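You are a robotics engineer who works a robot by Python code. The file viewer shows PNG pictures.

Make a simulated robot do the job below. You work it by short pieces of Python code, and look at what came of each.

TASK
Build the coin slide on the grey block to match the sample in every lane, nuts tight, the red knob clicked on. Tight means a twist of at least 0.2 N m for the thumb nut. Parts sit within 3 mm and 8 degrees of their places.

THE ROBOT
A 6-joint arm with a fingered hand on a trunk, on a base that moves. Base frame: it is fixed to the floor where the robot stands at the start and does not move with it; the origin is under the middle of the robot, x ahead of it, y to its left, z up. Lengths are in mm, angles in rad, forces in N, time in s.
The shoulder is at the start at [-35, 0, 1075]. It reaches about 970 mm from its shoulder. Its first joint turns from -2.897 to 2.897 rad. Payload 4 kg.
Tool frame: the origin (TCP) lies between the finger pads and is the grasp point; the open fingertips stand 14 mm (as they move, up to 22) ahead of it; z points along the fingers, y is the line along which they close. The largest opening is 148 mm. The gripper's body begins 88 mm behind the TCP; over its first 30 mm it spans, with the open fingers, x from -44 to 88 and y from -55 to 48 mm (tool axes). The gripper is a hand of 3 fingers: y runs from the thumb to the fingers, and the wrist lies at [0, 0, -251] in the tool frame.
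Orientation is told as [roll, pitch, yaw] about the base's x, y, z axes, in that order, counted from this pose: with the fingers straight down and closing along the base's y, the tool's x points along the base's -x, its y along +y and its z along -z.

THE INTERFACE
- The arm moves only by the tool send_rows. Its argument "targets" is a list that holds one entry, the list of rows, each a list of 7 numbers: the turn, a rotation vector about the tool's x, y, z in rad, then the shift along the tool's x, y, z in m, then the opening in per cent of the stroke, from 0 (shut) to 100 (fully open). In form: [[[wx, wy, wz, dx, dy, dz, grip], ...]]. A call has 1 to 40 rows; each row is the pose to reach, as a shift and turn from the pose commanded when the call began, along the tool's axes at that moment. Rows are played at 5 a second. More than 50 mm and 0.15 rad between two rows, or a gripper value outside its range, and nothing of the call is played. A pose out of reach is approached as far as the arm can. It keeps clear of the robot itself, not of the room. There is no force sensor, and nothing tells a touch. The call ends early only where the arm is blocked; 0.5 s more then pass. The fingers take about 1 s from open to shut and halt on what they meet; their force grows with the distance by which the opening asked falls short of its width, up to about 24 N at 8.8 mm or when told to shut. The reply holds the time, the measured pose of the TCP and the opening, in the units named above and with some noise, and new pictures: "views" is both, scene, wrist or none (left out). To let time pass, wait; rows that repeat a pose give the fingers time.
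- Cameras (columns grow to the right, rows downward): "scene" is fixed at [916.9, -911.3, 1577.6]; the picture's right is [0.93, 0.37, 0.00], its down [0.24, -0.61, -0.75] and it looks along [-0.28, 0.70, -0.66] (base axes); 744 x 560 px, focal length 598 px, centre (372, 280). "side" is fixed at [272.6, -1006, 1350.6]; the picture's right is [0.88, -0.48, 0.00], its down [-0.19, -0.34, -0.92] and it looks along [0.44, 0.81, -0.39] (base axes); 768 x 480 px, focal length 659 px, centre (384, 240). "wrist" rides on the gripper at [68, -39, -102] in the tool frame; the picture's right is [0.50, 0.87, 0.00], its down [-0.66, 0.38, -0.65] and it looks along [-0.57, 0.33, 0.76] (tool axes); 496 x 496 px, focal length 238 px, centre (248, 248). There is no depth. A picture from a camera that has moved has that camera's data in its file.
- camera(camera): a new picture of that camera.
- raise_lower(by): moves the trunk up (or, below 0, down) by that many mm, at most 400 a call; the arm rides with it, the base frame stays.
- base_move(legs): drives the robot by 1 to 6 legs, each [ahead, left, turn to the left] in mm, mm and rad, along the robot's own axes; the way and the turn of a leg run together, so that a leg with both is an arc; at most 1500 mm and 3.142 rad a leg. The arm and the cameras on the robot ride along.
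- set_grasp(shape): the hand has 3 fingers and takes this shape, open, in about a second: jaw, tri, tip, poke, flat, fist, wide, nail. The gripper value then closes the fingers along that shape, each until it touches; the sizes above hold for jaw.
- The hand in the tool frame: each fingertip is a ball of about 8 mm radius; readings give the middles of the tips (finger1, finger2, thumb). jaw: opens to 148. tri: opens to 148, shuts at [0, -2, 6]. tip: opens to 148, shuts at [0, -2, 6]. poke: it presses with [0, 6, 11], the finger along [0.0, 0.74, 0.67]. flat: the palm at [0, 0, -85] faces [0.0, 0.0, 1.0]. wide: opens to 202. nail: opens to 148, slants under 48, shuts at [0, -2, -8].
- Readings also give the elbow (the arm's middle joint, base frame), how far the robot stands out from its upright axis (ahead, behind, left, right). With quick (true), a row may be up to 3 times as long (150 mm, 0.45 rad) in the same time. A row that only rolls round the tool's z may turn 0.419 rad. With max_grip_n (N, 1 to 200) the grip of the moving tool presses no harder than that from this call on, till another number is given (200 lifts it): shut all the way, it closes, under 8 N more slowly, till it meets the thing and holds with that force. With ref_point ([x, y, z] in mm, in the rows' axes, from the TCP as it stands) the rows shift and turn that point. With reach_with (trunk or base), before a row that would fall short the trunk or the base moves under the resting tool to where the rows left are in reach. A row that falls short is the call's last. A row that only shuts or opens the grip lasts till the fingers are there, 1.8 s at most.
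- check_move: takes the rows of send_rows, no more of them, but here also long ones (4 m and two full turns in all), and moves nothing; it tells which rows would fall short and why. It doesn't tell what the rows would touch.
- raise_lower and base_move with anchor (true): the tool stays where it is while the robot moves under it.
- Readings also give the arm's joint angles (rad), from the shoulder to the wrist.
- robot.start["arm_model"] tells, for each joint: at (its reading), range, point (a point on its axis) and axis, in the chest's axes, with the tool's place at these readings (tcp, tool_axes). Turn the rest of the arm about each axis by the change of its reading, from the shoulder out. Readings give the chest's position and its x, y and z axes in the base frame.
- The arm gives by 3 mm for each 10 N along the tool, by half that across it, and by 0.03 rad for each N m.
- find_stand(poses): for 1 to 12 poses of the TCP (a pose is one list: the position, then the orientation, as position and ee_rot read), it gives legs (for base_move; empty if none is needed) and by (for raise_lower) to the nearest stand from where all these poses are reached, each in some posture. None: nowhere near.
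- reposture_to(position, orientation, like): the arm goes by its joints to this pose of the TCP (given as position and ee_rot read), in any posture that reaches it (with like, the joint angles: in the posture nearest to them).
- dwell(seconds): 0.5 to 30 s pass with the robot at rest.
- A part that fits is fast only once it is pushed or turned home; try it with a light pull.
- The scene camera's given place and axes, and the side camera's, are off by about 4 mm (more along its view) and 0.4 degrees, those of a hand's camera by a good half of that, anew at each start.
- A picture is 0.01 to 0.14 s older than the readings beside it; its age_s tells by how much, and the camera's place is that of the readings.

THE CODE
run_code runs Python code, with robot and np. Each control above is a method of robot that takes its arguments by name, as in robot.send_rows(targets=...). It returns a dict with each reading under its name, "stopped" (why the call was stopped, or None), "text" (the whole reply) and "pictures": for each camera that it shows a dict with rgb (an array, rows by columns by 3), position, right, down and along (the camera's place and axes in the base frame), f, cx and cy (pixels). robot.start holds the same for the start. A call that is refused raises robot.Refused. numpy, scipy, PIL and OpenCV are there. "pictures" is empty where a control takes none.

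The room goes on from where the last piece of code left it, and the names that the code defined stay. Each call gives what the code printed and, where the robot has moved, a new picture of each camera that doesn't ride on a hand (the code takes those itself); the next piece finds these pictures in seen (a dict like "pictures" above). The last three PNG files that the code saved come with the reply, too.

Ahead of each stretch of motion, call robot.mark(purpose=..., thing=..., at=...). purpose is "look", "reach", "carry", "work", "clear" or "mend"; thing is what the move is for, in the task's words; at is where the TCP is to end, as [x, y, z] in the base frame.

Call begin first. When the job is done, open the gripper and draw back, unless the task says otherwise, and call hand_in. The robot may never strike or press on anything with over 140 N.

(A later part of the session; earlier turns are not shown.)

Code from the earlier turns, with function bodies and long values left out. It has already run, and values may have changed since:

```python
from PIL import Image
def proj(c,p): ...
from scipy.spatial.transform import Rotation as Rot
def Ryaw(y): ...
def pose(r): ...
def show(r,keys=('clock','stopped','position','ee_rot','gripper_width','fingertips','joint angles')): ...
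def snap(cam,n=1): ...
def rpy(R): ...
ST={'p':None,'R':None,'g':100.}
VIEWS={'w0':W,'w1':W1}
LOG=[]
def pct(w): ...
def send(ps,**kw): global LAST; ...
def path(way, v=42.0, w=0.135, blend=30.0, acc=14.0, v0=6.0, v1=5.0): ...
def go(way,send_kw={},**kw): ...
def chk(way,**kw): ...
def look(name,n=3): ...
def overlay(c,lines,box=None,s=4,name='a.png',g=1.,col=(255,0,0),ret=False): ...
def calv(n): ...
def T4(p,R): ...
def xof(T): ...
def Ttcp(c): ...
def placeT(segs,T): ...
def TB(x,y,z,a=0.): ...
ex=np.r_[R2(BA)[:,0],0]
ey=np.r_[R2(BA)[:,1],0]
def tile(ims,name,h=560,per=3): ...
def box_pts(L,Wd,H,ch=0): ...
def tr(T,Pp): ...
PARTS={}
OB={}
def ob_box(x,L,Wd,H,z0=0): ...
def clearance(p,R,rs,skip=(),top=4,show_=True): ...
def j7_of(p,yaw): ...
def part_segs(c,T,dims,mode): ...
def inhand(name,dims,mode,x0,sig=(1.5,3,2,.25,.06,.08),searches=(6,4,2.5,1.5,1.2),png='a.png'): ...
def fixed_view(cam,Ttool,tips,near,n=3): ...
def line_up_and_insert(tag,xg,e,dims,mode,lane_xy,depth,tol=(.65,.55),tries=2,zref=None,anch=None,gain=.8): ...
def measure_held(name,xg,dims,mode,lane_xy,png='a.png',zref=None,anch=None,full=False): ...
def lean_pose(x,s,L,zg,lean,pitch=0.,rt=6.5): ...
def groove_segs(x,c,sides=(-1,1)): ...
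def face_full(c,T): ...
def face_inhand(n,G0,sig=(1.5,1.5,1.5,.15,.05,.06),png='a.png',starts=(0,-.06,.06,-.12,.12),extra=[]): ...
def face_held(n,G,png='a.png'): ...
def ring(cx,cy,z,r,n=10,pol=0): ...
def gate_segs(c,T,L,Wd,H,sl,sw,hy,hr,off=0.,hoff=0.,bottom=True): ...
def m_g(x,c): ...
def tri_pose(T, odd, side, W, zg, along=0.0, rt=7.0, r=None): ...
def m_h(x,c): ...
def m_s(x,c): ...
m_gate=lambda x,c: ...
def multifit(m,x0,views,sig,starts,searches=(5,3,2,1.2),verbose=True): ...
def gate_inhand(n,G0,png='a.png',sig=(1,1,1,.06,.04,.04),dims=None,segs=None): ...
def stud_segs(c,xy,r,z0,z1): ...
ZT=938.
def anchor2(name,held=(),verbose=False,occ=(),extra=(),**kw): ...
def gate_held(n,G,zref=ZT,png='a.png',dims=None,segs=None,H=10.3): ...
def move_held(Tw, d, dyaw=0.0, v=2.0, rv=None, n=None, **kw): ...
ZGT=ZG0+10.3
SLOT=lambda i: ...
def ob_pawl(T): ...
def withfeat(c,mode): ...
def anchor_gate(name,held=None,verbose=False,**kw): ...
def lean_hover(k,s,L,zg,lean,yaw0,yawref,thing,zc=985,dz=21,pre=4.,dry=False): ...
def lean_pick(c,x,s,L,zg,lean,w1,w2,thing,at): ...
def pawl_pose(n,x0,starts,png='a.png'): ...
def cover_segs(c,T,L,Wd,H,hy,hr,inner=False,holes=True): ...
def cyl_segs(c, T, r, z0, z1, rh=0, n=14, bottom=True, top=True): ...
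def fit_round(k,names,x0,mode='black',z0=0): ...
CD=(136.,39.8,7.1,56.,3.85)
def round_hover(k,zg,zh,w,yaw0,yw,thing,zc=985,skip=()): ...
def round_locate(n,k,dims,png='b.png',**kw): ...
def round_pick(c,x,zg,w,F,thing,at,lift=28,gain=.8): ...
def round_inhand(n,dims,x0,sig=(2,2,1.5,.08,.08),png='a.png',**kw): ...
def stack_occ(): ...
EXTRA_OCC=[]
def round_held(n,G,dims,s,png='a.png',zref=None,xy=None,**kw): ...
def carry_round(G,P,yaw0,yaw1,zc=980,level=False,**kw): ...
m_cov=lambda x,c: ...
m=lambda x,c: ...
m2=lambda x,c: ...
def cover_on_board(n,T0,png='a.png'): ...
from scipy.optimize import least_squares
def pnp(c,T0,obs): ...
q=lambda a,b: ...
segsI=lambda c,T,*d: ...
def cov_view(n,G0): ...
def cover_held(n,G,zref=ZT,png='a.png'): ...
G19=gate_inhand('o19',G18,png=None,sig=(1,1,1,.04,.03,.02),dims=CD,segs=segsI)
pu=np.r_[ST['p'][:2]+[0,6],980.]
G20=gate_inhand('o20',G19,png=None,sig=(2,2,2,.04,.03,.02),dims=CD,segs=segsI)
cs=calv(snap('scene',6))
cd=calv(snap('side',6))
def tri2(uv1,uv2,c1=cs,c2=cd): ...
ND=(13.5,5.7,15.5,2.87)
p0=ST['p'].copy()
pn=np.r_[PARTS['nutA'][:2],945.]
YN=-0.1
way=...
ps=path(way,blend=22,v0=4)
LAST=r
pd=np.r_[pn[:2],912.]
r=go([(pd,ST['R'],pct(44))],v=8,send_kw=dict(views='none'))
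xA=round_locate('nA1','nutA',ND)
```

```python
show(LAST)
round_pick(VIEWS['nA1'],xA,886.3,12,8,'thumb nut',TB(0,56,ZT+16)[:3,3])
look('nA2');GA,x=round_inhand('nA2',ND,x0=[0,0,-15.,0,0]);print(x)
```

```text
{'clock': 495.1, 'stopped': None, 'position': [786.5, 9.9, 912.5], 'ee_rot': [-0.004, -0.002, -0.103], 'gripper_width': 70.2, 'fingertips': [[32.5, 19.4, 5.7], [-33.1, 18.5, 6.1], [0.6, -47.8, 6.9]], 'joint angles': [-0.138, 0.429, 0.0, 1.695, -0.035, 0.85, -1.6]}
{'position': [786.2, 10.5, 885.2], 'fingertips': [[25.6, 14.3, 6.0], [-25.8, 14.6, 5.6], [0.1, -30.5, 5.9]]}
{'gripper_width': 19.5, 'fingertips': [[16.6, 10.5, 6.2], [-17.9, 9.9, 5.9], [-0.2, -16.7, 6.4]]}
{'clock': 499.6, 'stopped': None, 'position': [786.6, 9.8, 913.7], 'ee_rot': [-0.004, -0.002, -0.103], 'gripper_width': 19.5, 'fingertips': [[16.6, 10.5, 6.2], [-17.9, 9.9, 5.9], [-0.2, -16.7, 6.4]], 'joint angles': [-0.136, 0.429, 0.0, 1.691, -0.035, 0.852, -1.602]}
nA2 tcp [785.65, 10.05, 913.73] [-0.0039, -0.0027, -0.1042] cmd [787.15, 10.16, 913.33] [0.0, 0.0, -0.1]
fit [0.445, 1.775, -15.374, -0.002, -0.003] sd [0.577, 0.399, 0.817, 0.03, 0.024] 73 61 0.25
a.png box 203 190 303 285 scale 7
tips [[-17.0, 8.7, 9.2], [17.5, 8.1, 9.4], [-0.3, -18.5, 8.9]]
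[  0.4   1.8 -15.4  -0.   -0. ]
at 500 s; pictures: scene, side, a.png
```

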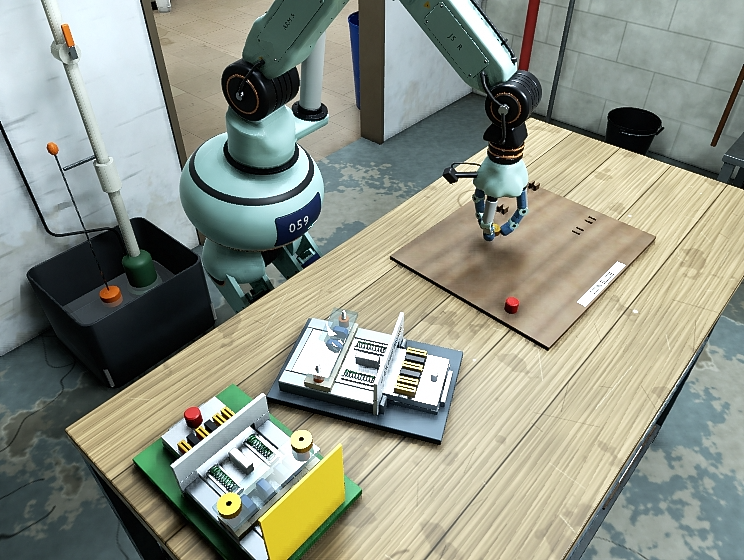

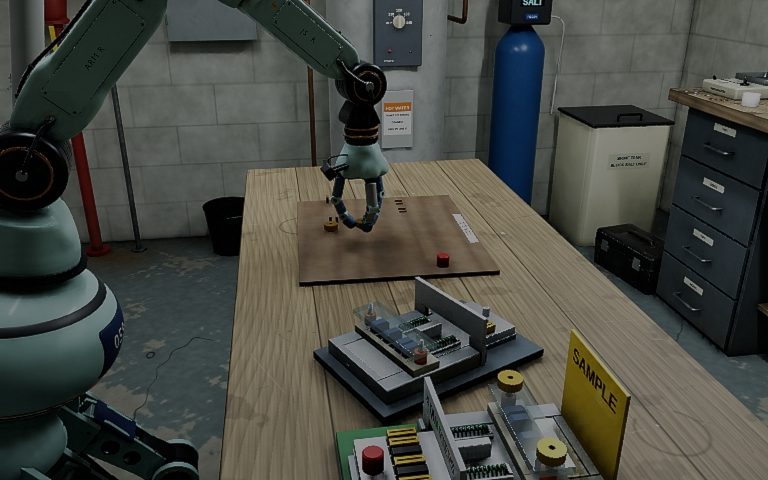

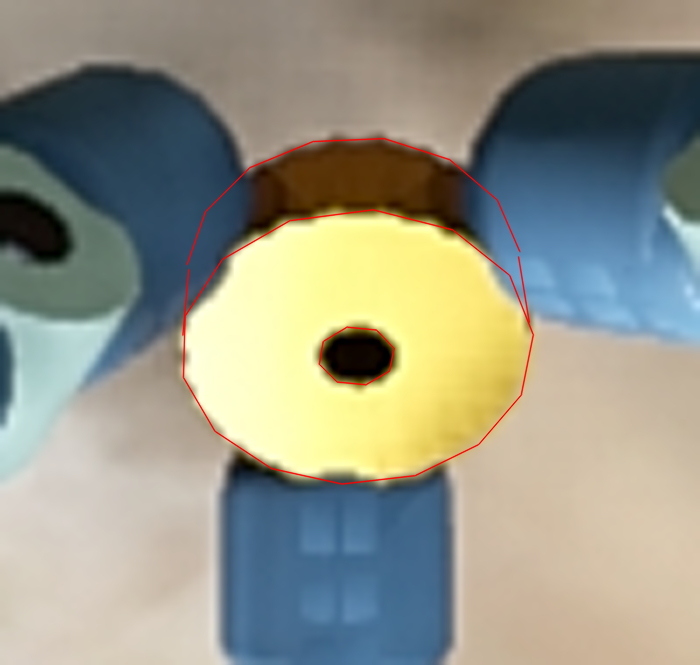

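```python
S=-1;PS=TB(0,S*56,ZT)[:3,3];Y0=0.27;print(j7_of(PS,Y0),j7_of(PS,Y0-5.7))
robot.mark(purpose='carry',thing='thumb nut',at=(PS+[0,0,15]).round(1).tolist())
carry_round(GA,PS+[0,0,4.5],YN,Y0,zc=985,send_kw=dict(views='none'))
print(LAST['text'])
look('nA3');GA,x=round_inhand('nA3',ND,x0=x,png=None);print(x)
e,Tw,a=round_held('nA3',GA,ND,S)
```

```text
-2.8321620915797623 2.8678379084202374
{'clock': 504.2, 'stopped': None, 'position': [638.7, -431.8, 958.7], 'ee_rot': [0.001, 0.0, 0.266], 'gripper_width': 20.5, 'fingertips': [[16.9, 10.3, 6.3], [-17.4, 9.9, 5.2], [-0.2, -16.7, 6.4]], 'joint angles': [0.693, 0.73, 0.0, 1.056, 0.113, 1.23, -2.855]}
clock: 504.2
position: [638.7, -431.8, 958.7]
ee_rot: [0.001, 0.0, 0.266]
gripper_width: 20.5
shape: jaw
fingertips: [[16.9, 10.3, 6.3], [-17.4, 9.9, 5.2], [-0.2, -16.7, 6.4]]
joint angles: [0.693, 0.73, 0.0, 1.056, 0.113, 1.23, -2.855]
elbow: [455.9, -146.1, 1289.6]
joints allow a turn about the tool's z of: [5.76, 0.0]
trunk travel left (down, up): [-227.0, 90.0]
robot x, y, heading: [299.0, 87.3, -0.292]
stands out: [530.0, 302.0, 366.0, 496.0]
chest position: [238.1, 103.5, 1079.5]
chest axes: [[0.944, -0.2842, -0.1677], [0.2883, 0.9575, 0.0], [0.1606, -0.0484, 0.9858]]
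nA3 tcp [639.36, -430.21, 959.01] [0.0023, -0.0003, 0.2679] cmd [639.41, -432.05, 957.87] [0.0, 0.0, 0.27]
fit [0.428, 1.739, -15.482, 0.012, -0.046] sd [0.587, 0.406, 0.826, 0.031, 0.024] 69 56 0.24
tips [[-17.4, 8.6, 9.9], [16.9, 8.1, 9.4], [-0.3, -18.5, 9.3]]
[  0.4   1.7 -15.5   0.   -0. ]
fit [1.447, 1.968, 0.432, 0.001, -0.001, 0.001] sd [0.262, 0.236, 0.34, 0.001, 0.001, 0.001] n 290 med px 0.2
offset from the stud [-1.187, 0.043, 4.981, 0.021, -0.042]
at 504 s; pictures: scene, side, a.png
```

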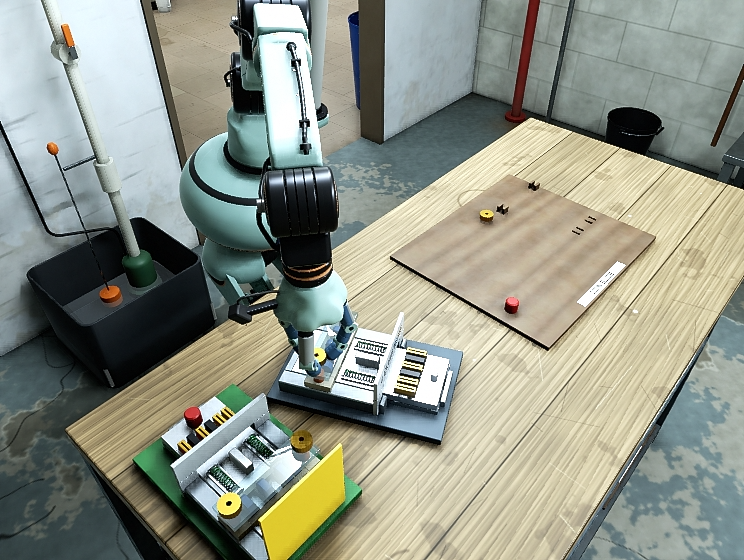

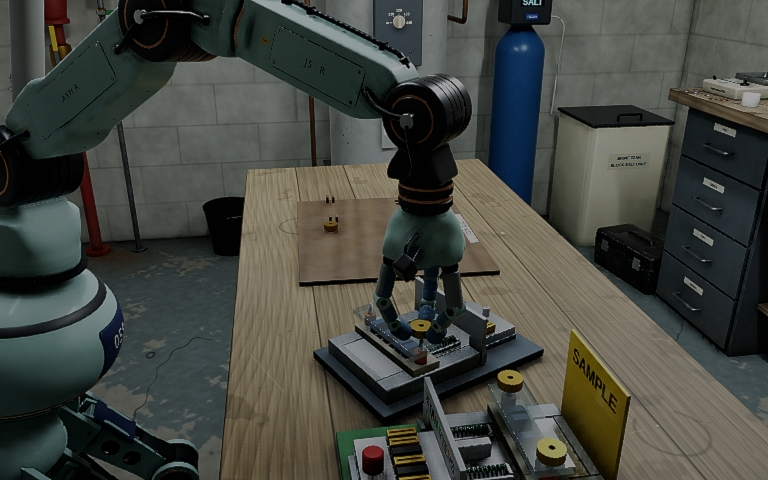

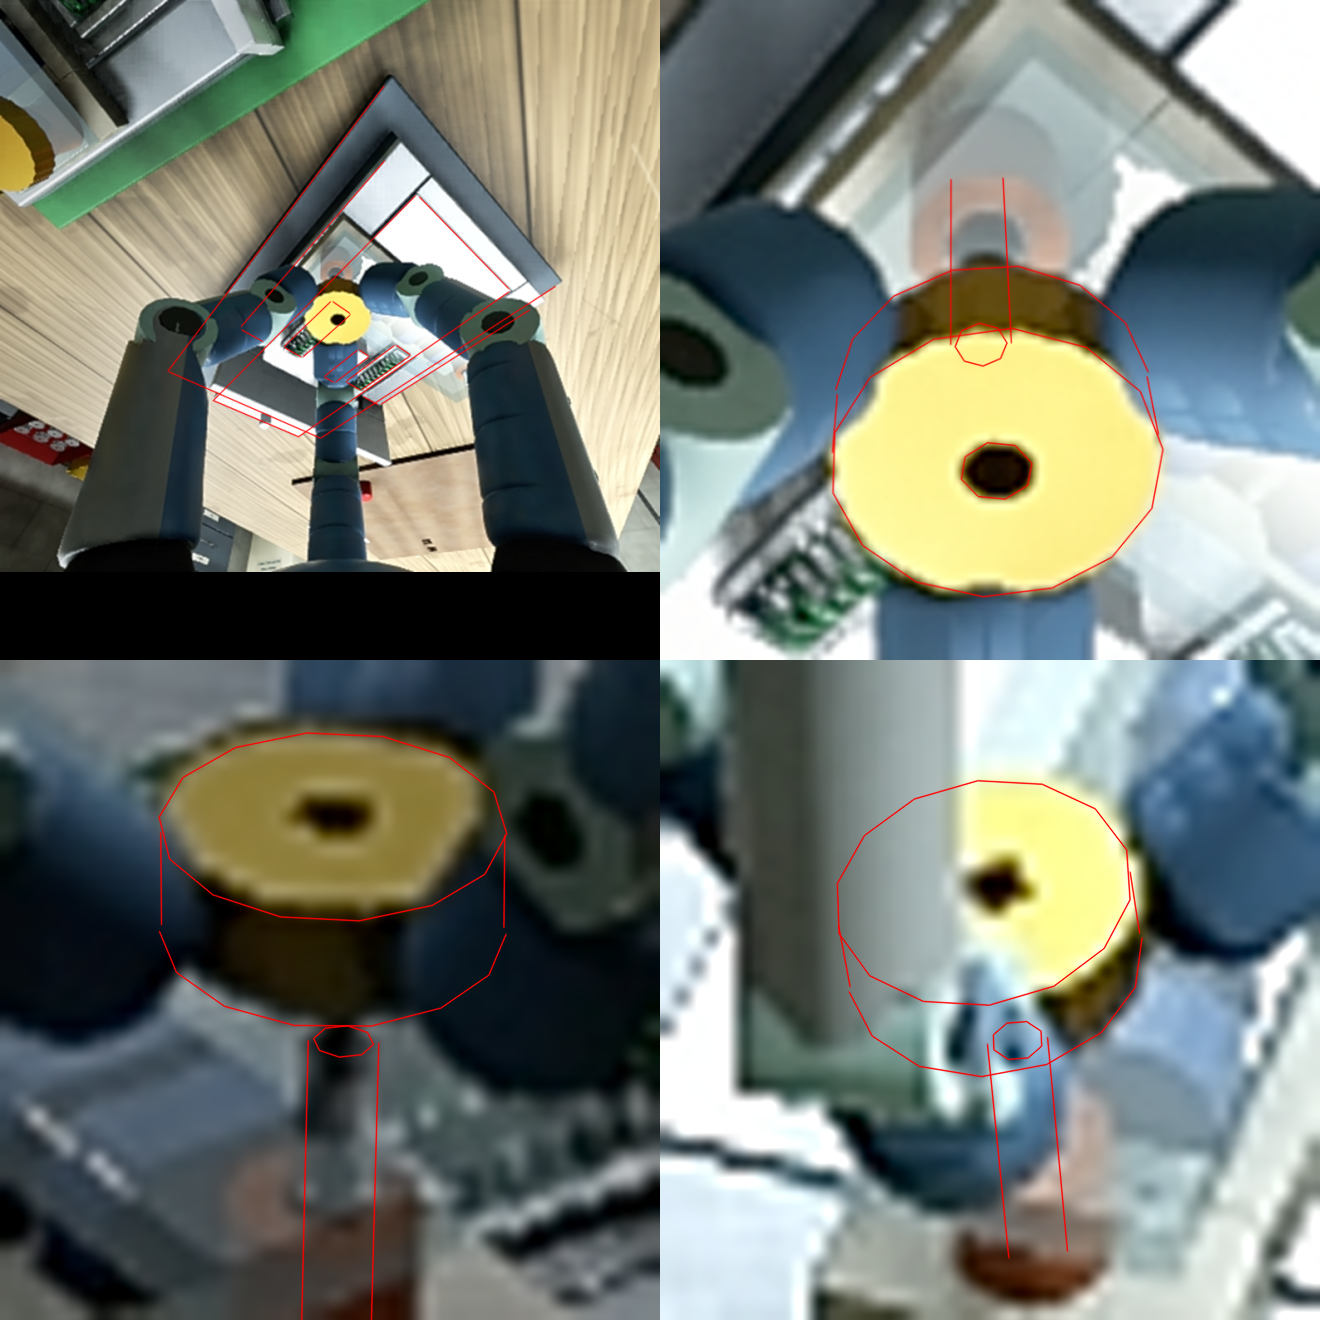

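```python
cs2=calv(snap('scene',8));cd2=calv(snap('side',8))
ims=[]
for k in (cs,cs2,cd,cd2):
    u,v=proj(k,PS+[0,0,2]);ims.append(overlay(k,[[P,Q] for P,Q,_ in stud_segs(k,PS[:2],2.8,ZGT,ZT)+placeT(ring(0,S*56,ZT,2.4,8),TB(0,0,0))],box=(u-22,v-22,u+22,v+22),s=15,ret=True,g=.9))
tile(ims,'a.png',h=660,per=2)
```

```text
at 504 s; pictures: a.png
```

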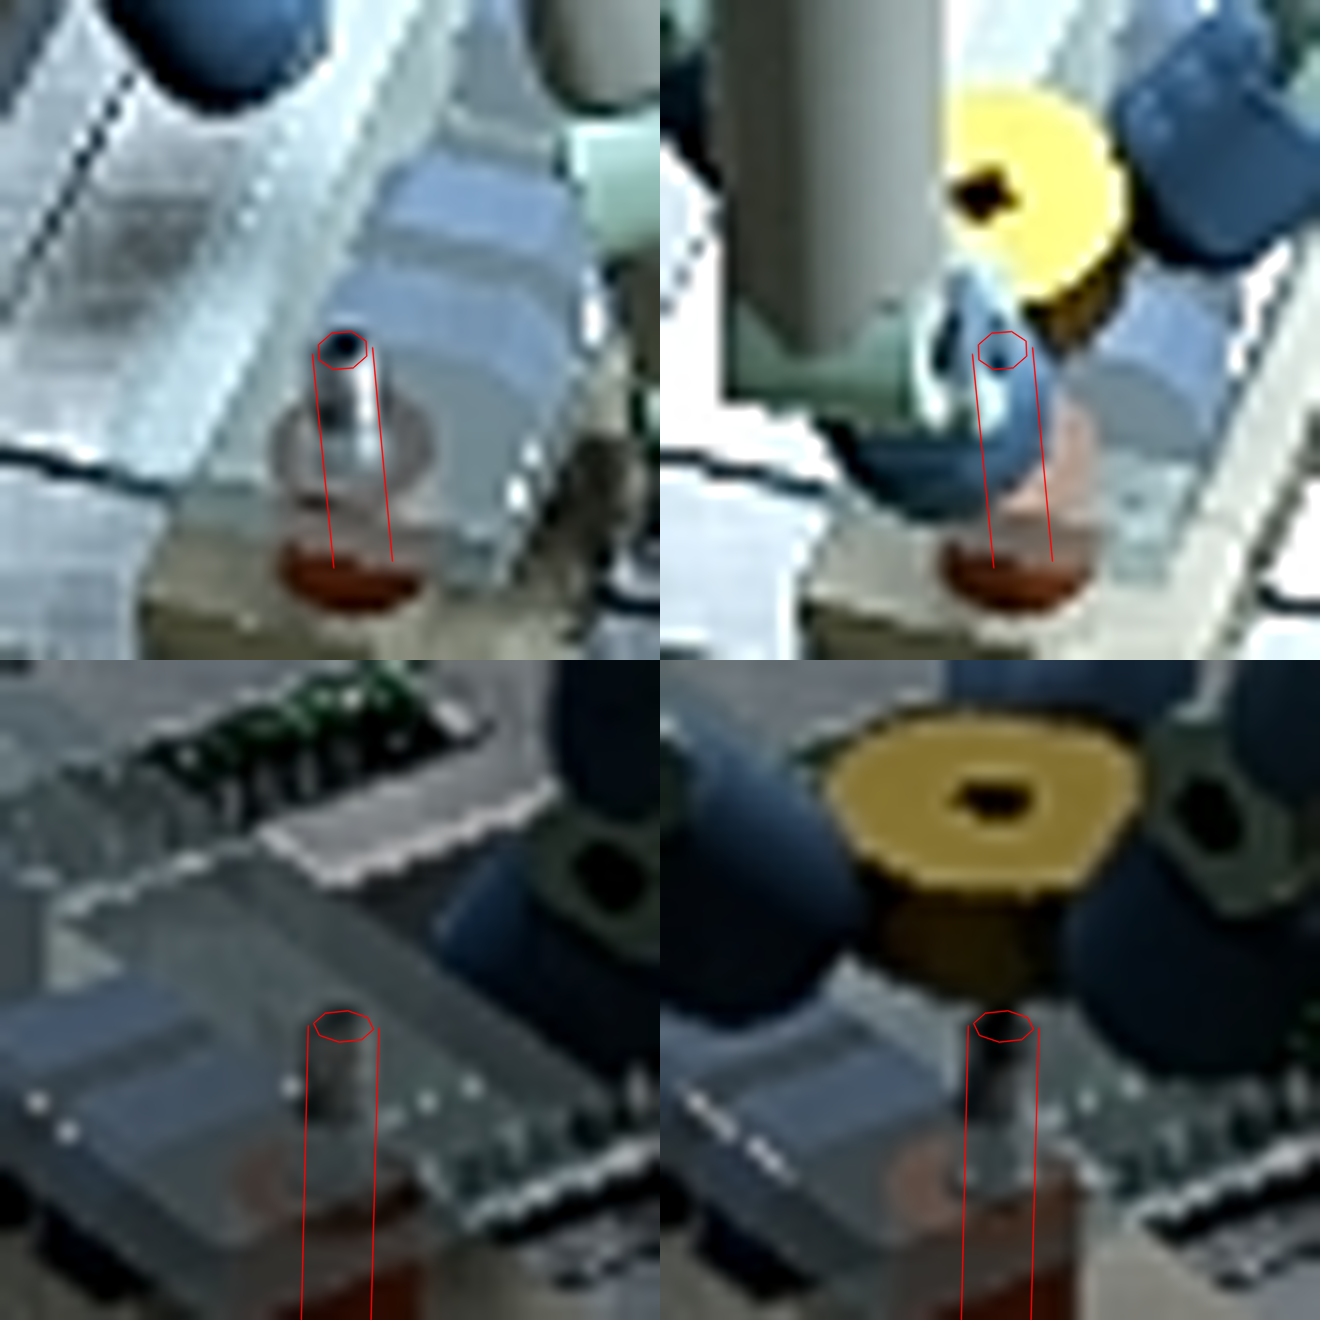

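```python
def nut_fixed(x0,cams=None,png='b.png',tilt=.0,stud=None):
    cams=cams or [calv(snap('scene',6)),calv(snap('side',6))]
    def blob(c,P):
        u,v=proj(c,P);f=(c['rgbf'] if 'rgbf' in c else c['rgb']).astype(float)[...,:2].mean(-1)
        for _ in range(4):
            X,Y=np.meshgrid(np.arange(int(u)-5,int(u)+7),np.arange(int(v)-4,int(v)+6));w=f[Y,X];m=((X+.5-u)/3.4)**2+((Y+.5-v)/2.6)**2<=1
            top=np.percentile(w,75);d=np.clip(top*.85-w,0,None)*m;u,v=((X+.5)*d).sum()/d.sum(),((Y+.5)*d).sum()/d.sum()
        return np.array([u,v])
    uv=[blob(c,x0) for c in cams];p,e=tri2(uv[0],uv[1],*cams)
    if png:
        ims=[]
        for k in cams:
            u,v=proj(k,p-[0,0,12]);ims.append(overlay(k,[[P,Q] for P,Q,q in cyl_segs(k,T4(p-[0,0,15.5],np.eye(3)),*ND) if q is not None],box=(u-25,v-25,u+25,v+25),s=13,ret=True,g=.9))
        tile(ims,png,h=650,per=2)
    print('nut top in block frame',tr(np.linalg.inv(TB(0,0,0)),[p]).round(2).tolist(),'res',round(e,2));return p
pt=nut_fixed(PS+[0,0,20.5],[cs2,cd2])
print('raw wrist',tr(np.linalg.inv(TB(0,0,0))@Ttcp(VIEWS['nA3'])@GA,[[0,0,0],[0,0,15.5]]).round(2))
print('cmd',tr(np.linalg.inv(TB(0,0,0))@T4(ST['p'],ST['R'])@GA,[[0,0,0],[0,0,15.5]]).round(2))
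print('anchored',tr(np.linalg.inv(TB(0,0,0))@Tw,[[0,0,0],[0,0,15.5]]).round(2))
```

```text
nut top in block frame [[-1.04, -55.58, 958.71]] res 0.03
raw wrist [[  0.5 -53.9 943.5]
 [ -0.1 -54.3 959. ]]
cmd [[  0.4 -55.8 942.4]
 [ -0.3 -56.1 957.9]]
anchored [[ -1.2 -56.  943. ]
 [ -1.8 -56.3 958.5]]
at 504 s; pictures: b.png
```

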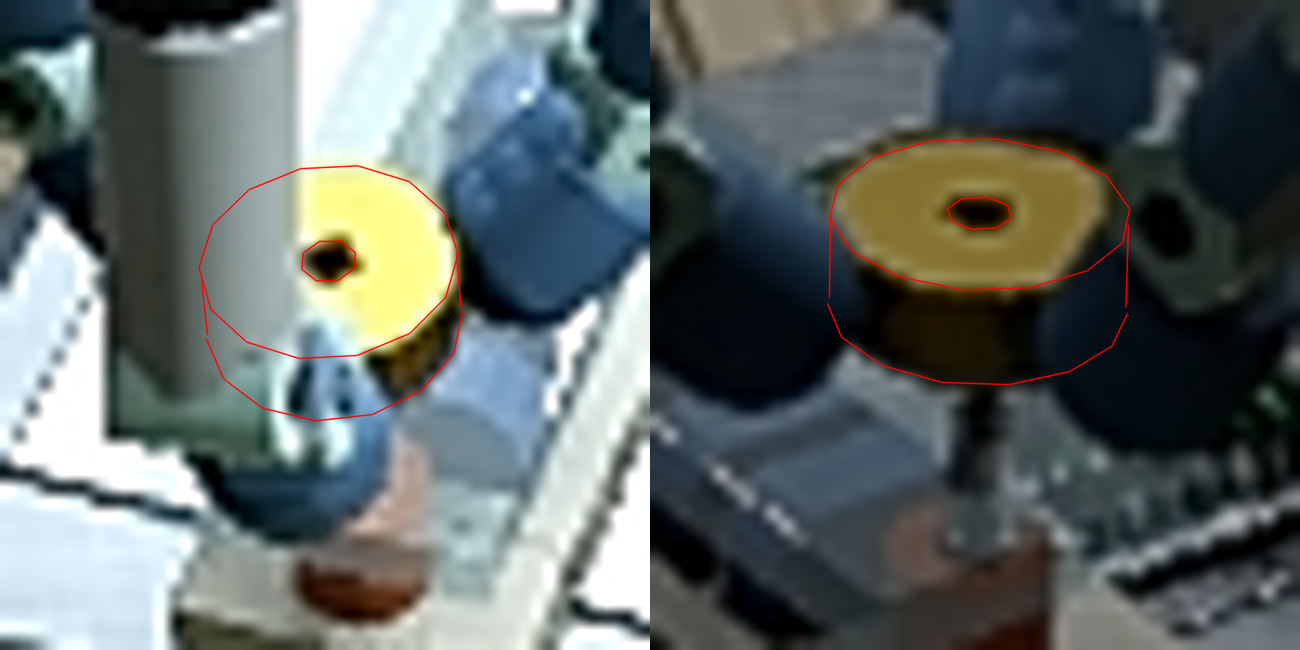

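```python
p0=ST['p'].copy();d=0.9*ex-0.3*ey
r=send([(p0+d*f+[0,0,z],ST['R'],ST['g']) for f,z in ((1,-2),(1,-4),(1,-5.8),(1,-7.2))],views='none');show(r)
look('nA4');G4,x4=round_inhand('nA4',ND,x0=x,png='a.png');print(x4)
pt=nut_fixed(PS+[0,0,14.5])
```

```text
{'clock': 505.3, 'stopped': None, 'position': [638.5, -432.5, 951.0], 'ee_rot': [-0.001, 0.0, 0.266], 'gripper_width': 20.6, 'fingertips': [[16.9, 10.3, 6.3], [-17.4, 9.9, 5.2], [-0.2, -16.7, 6.4]], 'joint angles': [0.691, 0.737, 0.0, 1.061, 0.113, 1.216, -2.855]}
nA4 tcp [638.59, -432.05, 950.6] [0.0015, 0.0009, 0.2673] cmd [640.33, -432.27, 950.67] [0.0, 0.0, 0.27]
fit [0.517, 1.815, -15.649, 0.008, -0.053] sd [0.577, 0.387, 0.818, 0.032, 0.025] 73 59 0.25
a.png box 203 190 303 285 scale 7
tips [[-17.5, 8.5, 10.2], [16.9, 8.1, 9.5], [-0.4, -18.5, 9.4]]
[  0.5   1.8 -15.6   0.   -0.1]
nut top in block frame [[-0.98, -56.1, 952.66]] res 0.13
at 505 s; pictures: scene, side, a.png, b.png
```

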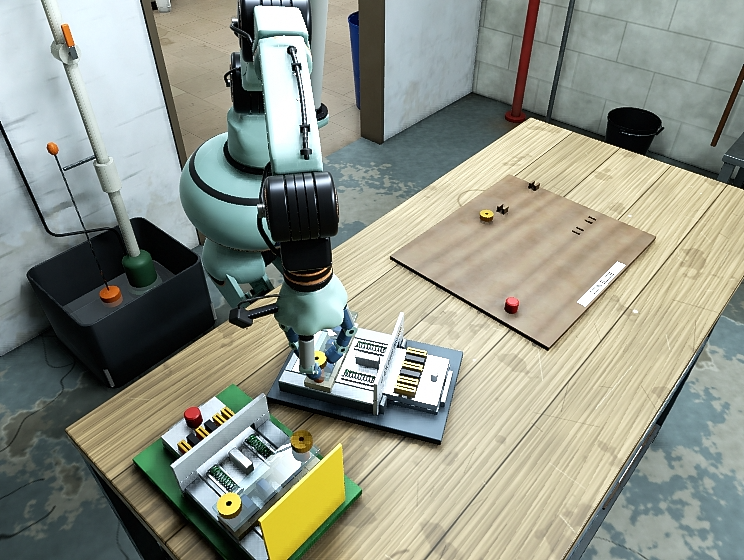

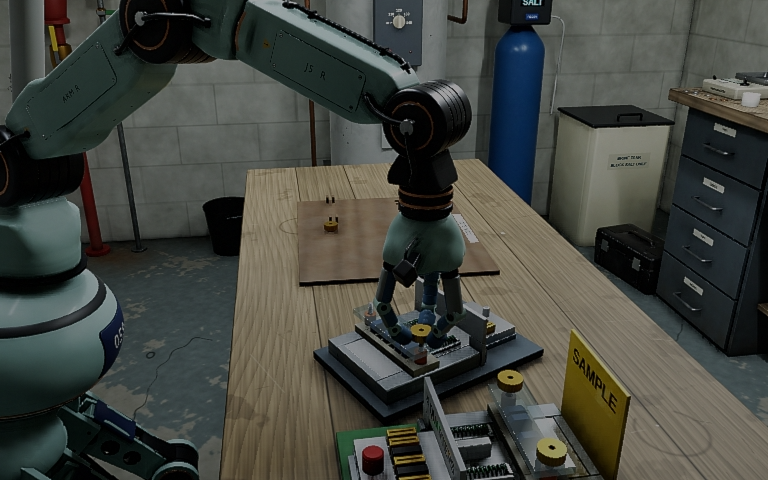

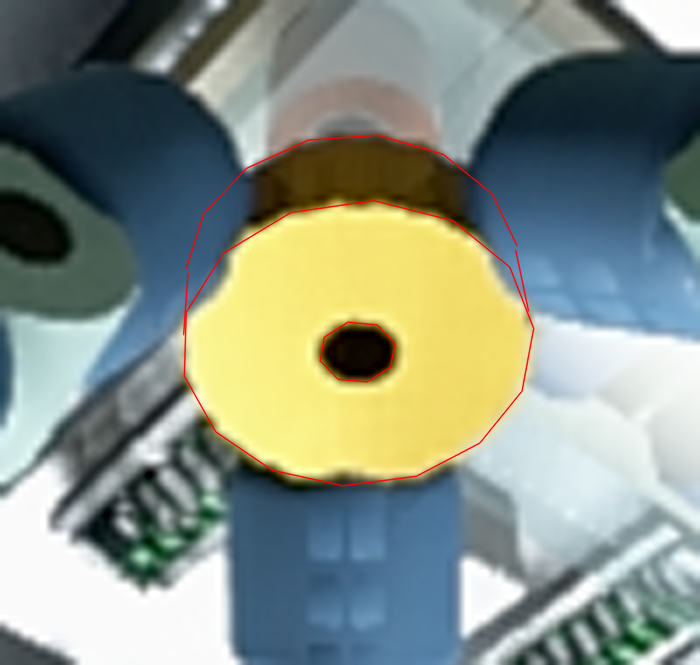

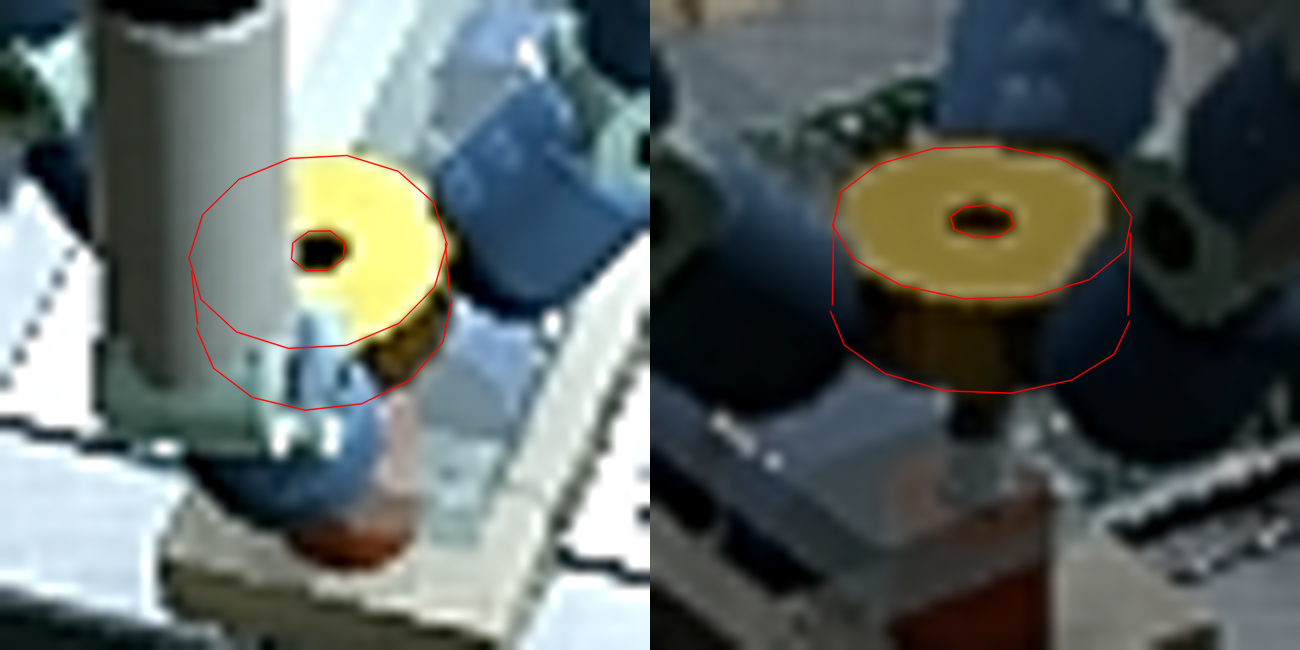

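```python
def ramp(A,vmax=.4,acc=.14):
    s=[0.];L=abs(A)
    while s[-1]<L:
        x=s[-1];s.append(x+min(vmax,np.sqrt(acc*acc*.5+2*acc*x),max(acc*.6,np.sqrt(2*acc*max(L-x,0))-acc*.5)))
    s=np.array(s[1:])*L/s[-1];return s*np.sign(A)
def roll_rows(items,g=(0,0),**kw):
    # items: (turn about the tool's z, shift of the axis point in base axes, grip per cent); the axis point g rides with the tool
    global LAST
    g=np.r_[g[:2],0.];R=ST['R'];rows=[]
    for th,d,gp in items:
        Q=Rot.from_rotvec([0,0,th]).as_matrix();t=R.T@np.array(d,float)+g-Q@g
        rows.append([0,0,float(th),*(t/1000).tolist(),float(gp)])
    kw.setdefault('views','none');r=robot.send_rows(targets=[rows],**kw);LAST=r;LOG.append({k:v for k,v in r.items() if k!='pictures'})
    if r['stopped']:
        print('STOPPED',r['text']);ST['p'],ST['R']=pose(r);ST['g']=items[-1][2]
    else:
        ST['p']=ST['p']+R@t;ST['R']=R@Q;ST['g']=gp
        extra=r['text'].split('chest axes')[-1].split('\n')[1:]
        if extra: print(extra)
    return r
def twist(tips):
    t=np.array(tips);ctr=t[:,:2].mean(0);ang=np.arctan2(*(t[:,:2]-ctr).T[::-1])-np.radians([30,150,-90])
    return round(float(((ang+np.pi)%(2*np.pi)-np.pi).mean()),3)
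def screw(A,dz,g,d=(0,0),vmax=.4,pre=(),**kw):
    th=ramp(A,vmax);d=np.r_[d[0]*ex[:2]+d[1]*ey[:2],0]
    z0=pre[-1] if len(pre) else 0.
    items=[(0,d+[0,0,z],ST['g']) for z in pre]+[(t,d+[0,0,z0+dz*t/A],ST['g']) for t in th]
    r=roll_rows(items,g,**kw);show(r);print('finger twist',twist(r['fingertips']),'cmd',ST['p'].round(1),rpy(ST['R']).round(3).tolist());return r
print(ramp(5.7).round(2),ramp(2.).round(2))
robot.mark(purpose='work',thing='thumb nut',at=np.r_[PS[:2],946.].round(1).tolist())
gA=G4[:3,3];print(gA)
r=screw(2.0,-.5,gA,d=(.4,0),pre=(-1.2,-2.2))
look('nA5');G5,x5=round_inhand('nA5',ND,x0=x4,png='a.png');print(x5)
pt=nut_fixed(PS+[0,0,13.5])
```

```text
[0.1 0.3 0.6 1.  1.4 1.8 2.2 2.6 3.  3.4 3.7 4.1 4.5 4.9 5.3 5.5 5.6 5.7] [0.1 0.3 0.6 1.  1.4 1.7 1.9 2. ]
[-1.1  1.9 15.6]
{'clock': 507.7, 'stopped': None, 'position': [638.6, -429.3, 948.1], 'ee_rot': [-0.002, -0.005, -1.733], 'gripper_width': 21.3, 'fingertips': [[16.8, 9.9, 5.7], [-18.1, 10.0, 4.6], [-0.2, -16.7, 6.4]], 'joint angles': [0.688, 0.726, 0.0, 1.091, 0.11, 1.194, -0.852]}
finger twist 0.006 cmd [ 639.5 -428.8  948. ] [0.0, 0.0, -1.73]
nA5 tcp [637.95, -428.24, 947.58] [0.0001, -0.0041, -1.7324] cmd [639.55, -428.75, 947.97] [0.0, 0.0, -1.73]
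fit [1.284, 1.921, -15.578, -0.021, 0.001] sd [0.55, 0.378, 0.786, 0.027, 0.024] 74 62 0.23
a.png box 203 191 303 286 scale 7
tips [[-18.1, 8.0, 10.0], [16.8, 8.1, 11.2], [-1.1, -18.6, 8.8]]
[  1.3   1.9 -15.6  -0.    0. ]
nut top in block frame [[-1.51, -56.95, 950.29]] res 0.24
at 508 s; pictures: scene, side, a.png, b.png
```

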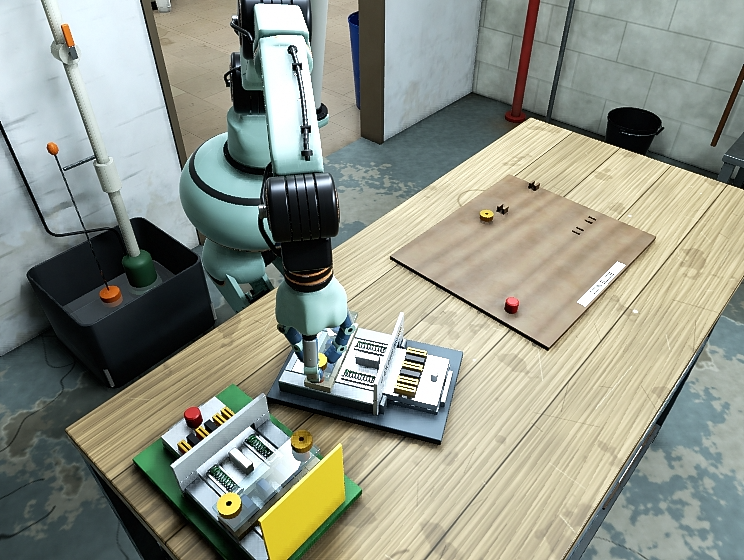

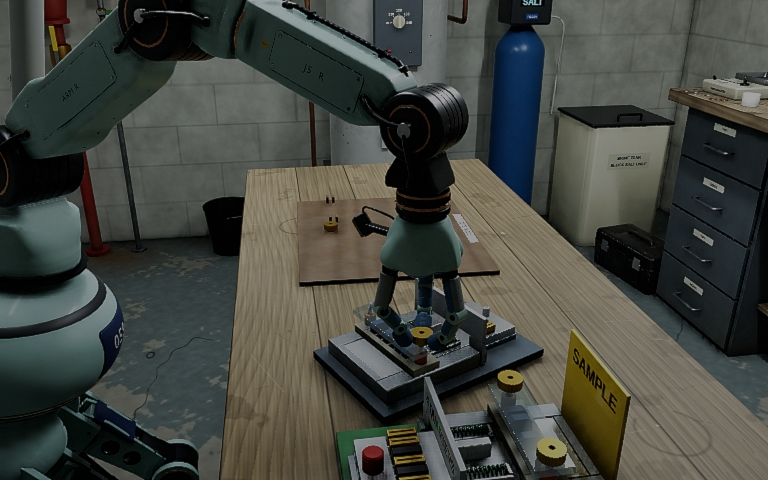

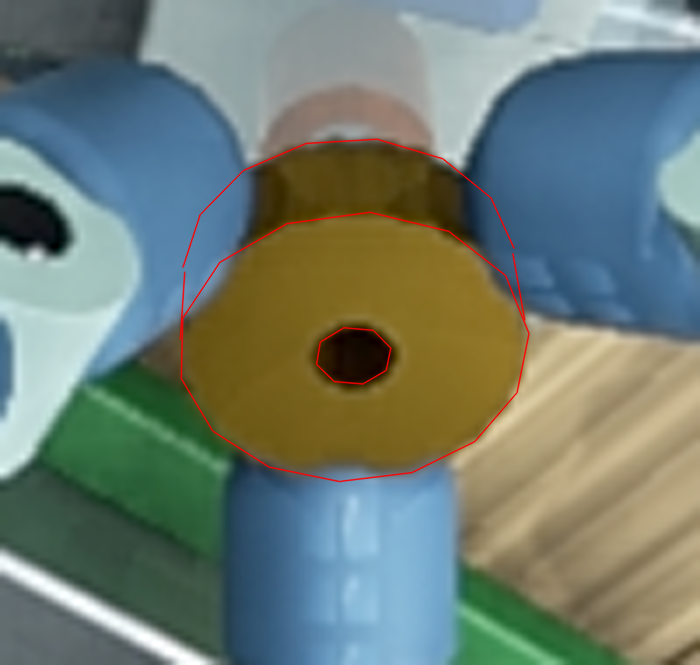

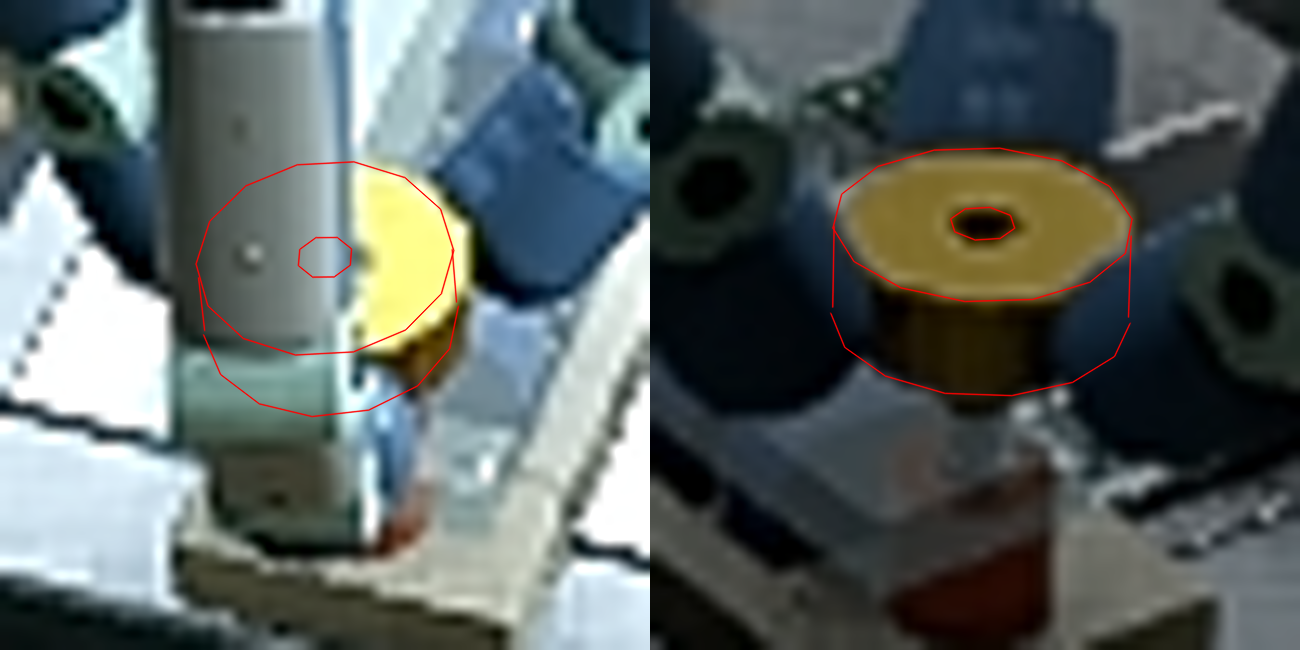

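```python
def nut_z(s,z0,n=6,png=None):
    c=calv(snap('side',n));P=TB(-.2,s*56,z0)[:3,3];u,v=proj(c,P);f=(c['rgbf'] if 'rgbf' in c else c['rgb']).astype(float)[...,:2].mean(-1)
    for _ in range(5):
        X,Y=np.meshgrid(np.arange(int(u)-5,int(u)+7),np.arange(int(v)-4,int(v)+6));w=f[Y,X];m=((X+.5-u)/3.4)**2+((Y+.5-v)/2.6)**2<=1
        top=np.percentile(w,75);d=np.clip(top*.85-w,0,None)*m;u,v=((X+.5)*d).sum()/d.sum(),((Y+.5)*d).sum()/d.sum()
    q=least_squares(lambda z:proj(c,np.r_[P[:2],z])-[u,v],[z0]);print('nut top z by side camera',q.x[0].round(2),'res px',q.fun.round(2).tolist())
    im=overlay(c,[[A,B] for A,B,k in cyl_segs(c,T4(np.r_[P[:2],q.x[0]-15.5],np.eye(3)),*ND) if k is not None],box=(u-26,v-16,u+26,v+32),s=13,ret=True,g=.8)
    nut_z.im=im
    if png: Image.fromarray(im).save(png)
    return q.x[0]
z5=nut_z(S,950)
gA=G5[:3,3]
r=screw(3.7,-2.0,gA)
z6=nut_z(S,z5-1,png='b.png')
look('nA6');G6,x6=round_inhand('nA6',ND,x0=x5,png='a.png');print(x6)
```

```text
nut top z by side camera 949.15 res px [0.24, 0.01]
{'clock': 510.6, 'stopped': None, 'position': [641.1, -432.7, 947.2], 'ee_rot': [0.003, 0.003, 0.844], 'gripper_width': 21.8, 'fingertips': [[16.6, 9.0, 5.3], [-17.9, 9.7, 4.7], [0.3, -17.5, 5.4]], 'joint angles': [0.688, 0.744, 0.0, 1.061, 0.112, 1.211, 2.855]}
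finger twist 0.006 cmd [ 641.5 -432.4  946. ] [0.0, 0.0, 0.853]
nut top z by side camera 948.8 res px [0.11, 0.0]
nA6 tcp [640.15, -431.88, 946.58] [0.0025, 0.0017, 0.8425] cmd [641.47, -432.36, 945.97] [0.0, 0.0, 0.8532]
fit [0.396, 2.434, -15.255, 0.038, -0.021] sd [0.661, 0.367, 0.902, 0.031, 0.029] 62 53 0.25
a.png box 204 190 304 285 scale 7
tips [[-17.0, 6.6, 10.1], [17.5, 7.2, 9.9], [-0.7, -19.9, 10.6]]
[  0.4   2.4 -15.3   0.   -0. ]
at 511 s; pictures: scene, side, b.png, a.png
```

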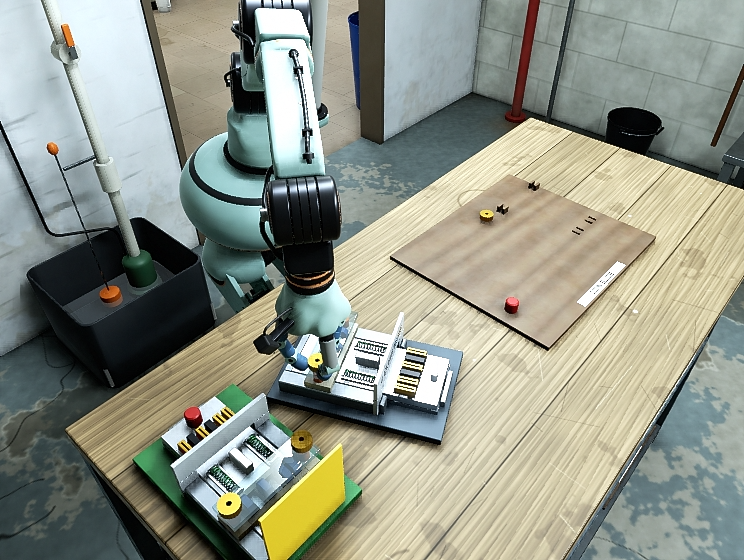

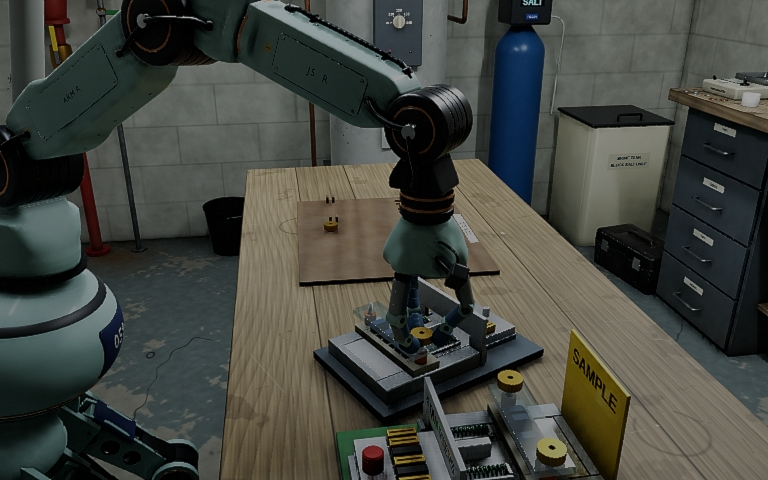

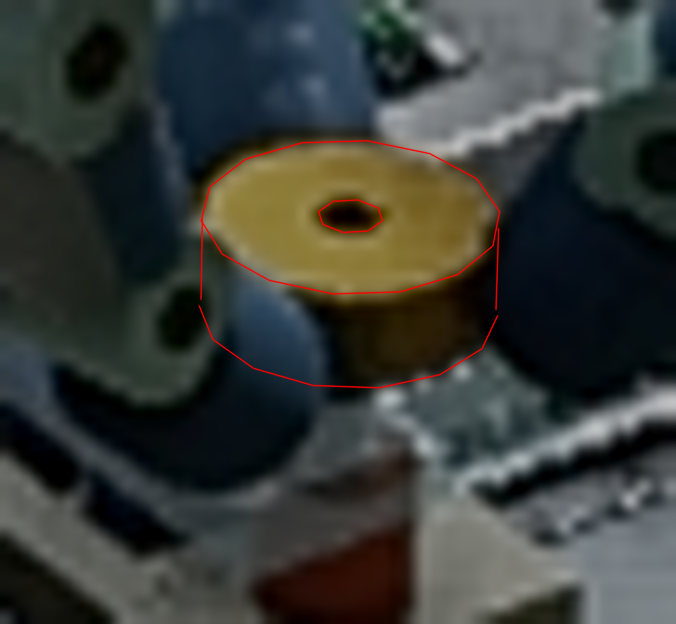

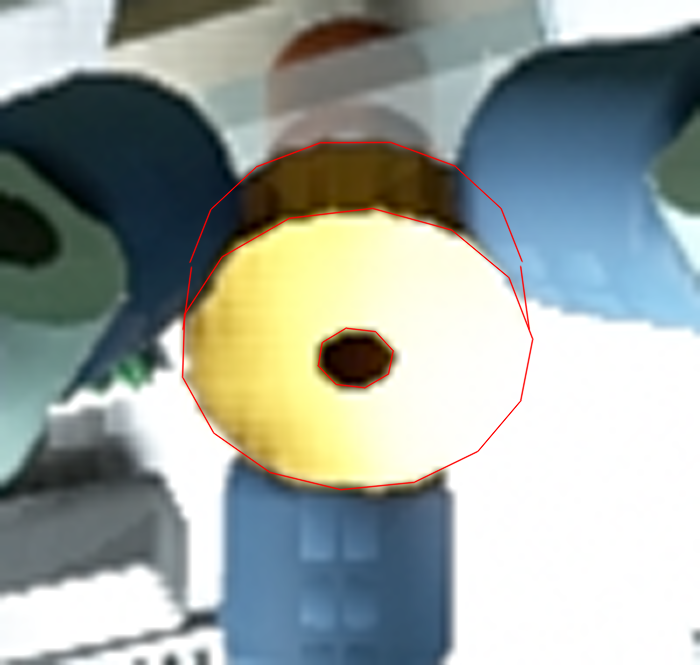

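```python
def restroke(s,ztop,A=5.7,back=5.7,F=12,dz=-.9,axis=None,wo=35,wc=8):
    axis=AX[s] if axis is None else axis
    d=np.r_[axis,ztop+1.0]-ST['p'];items=[(0,[0,0,0],pct(wo))]
    items+=[(t,d*min(1,abs(t)/2),pct(wo)) for t in ramp(-back)]+[(-back,d,pct(wc))]
    if A: items+=[(-back+t,d+[0,0,dz*t/5.7],pct(wc)) for t in ramp(A)]
    r=roll_rows(items,(0,0),max_grip_n=F);show(r);print('finger twist',twist(r['fingertips']),'cmd',ST['p'].round(1),rpy(ST['R']).round(3).tolist());return r
AX={-1:np.array([640.1,-430.4])}
print(ST['p']+ST['R']@G6[:3,3])
r=restroke(S,z6)
z7=nut_z(S,z6-1,png='b.png')
look('nA7');G7,x7=round_inhand('nA7',ND,x0=[0,0,-16,0,0],png='a.png');print(x7)
```

```text
[ 639.7 -430.   930.7]
{'clock': 520.5, 'stopped': None, 'position': [639.3, -430.7, 948.5], 'ee_rot': [0.002, 0.0, 0.852], 'gripper_width': 26.3, 'fingertips': [[14.9, 9.0, 4.9], [-16.7, 9.0, 5.2], [-0.2, -18.7, 4.3]], 'joint angles': [0.689, 0.733, 0.0, 1.075, 0.113, 1.206, 2.845]}
finger twist 0.013 cmd [ 640.1 -430.4  948.9] [0.0, 0.0, 0.853]
nut top z by side camera 947.77 res px [0.09, 0.0]
nA7 tcp [638.53, -430.13, 947.29] [0.0006, -0.001, 0.8535] cmd [640.1, -430.4, 948.9] [0.0, 0.0, 0.8532]
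fit [-0.156, 0.065, -16.597, 0.037, 0.006] sd [0.642, 0.366, 0.918, 0.031, 0.027] 59 51 0.25
a.png box 201 186 301 281 scale 7
tips [[-14.8, 9.0, 11.3], [16.9, 9.0, 11.2], [0.3, -18.7, 13.0]]
[ -0.2   0.1 -16.6   0.    0. ]
at 520 s; pictures: scene, side, b.png, a.png
```

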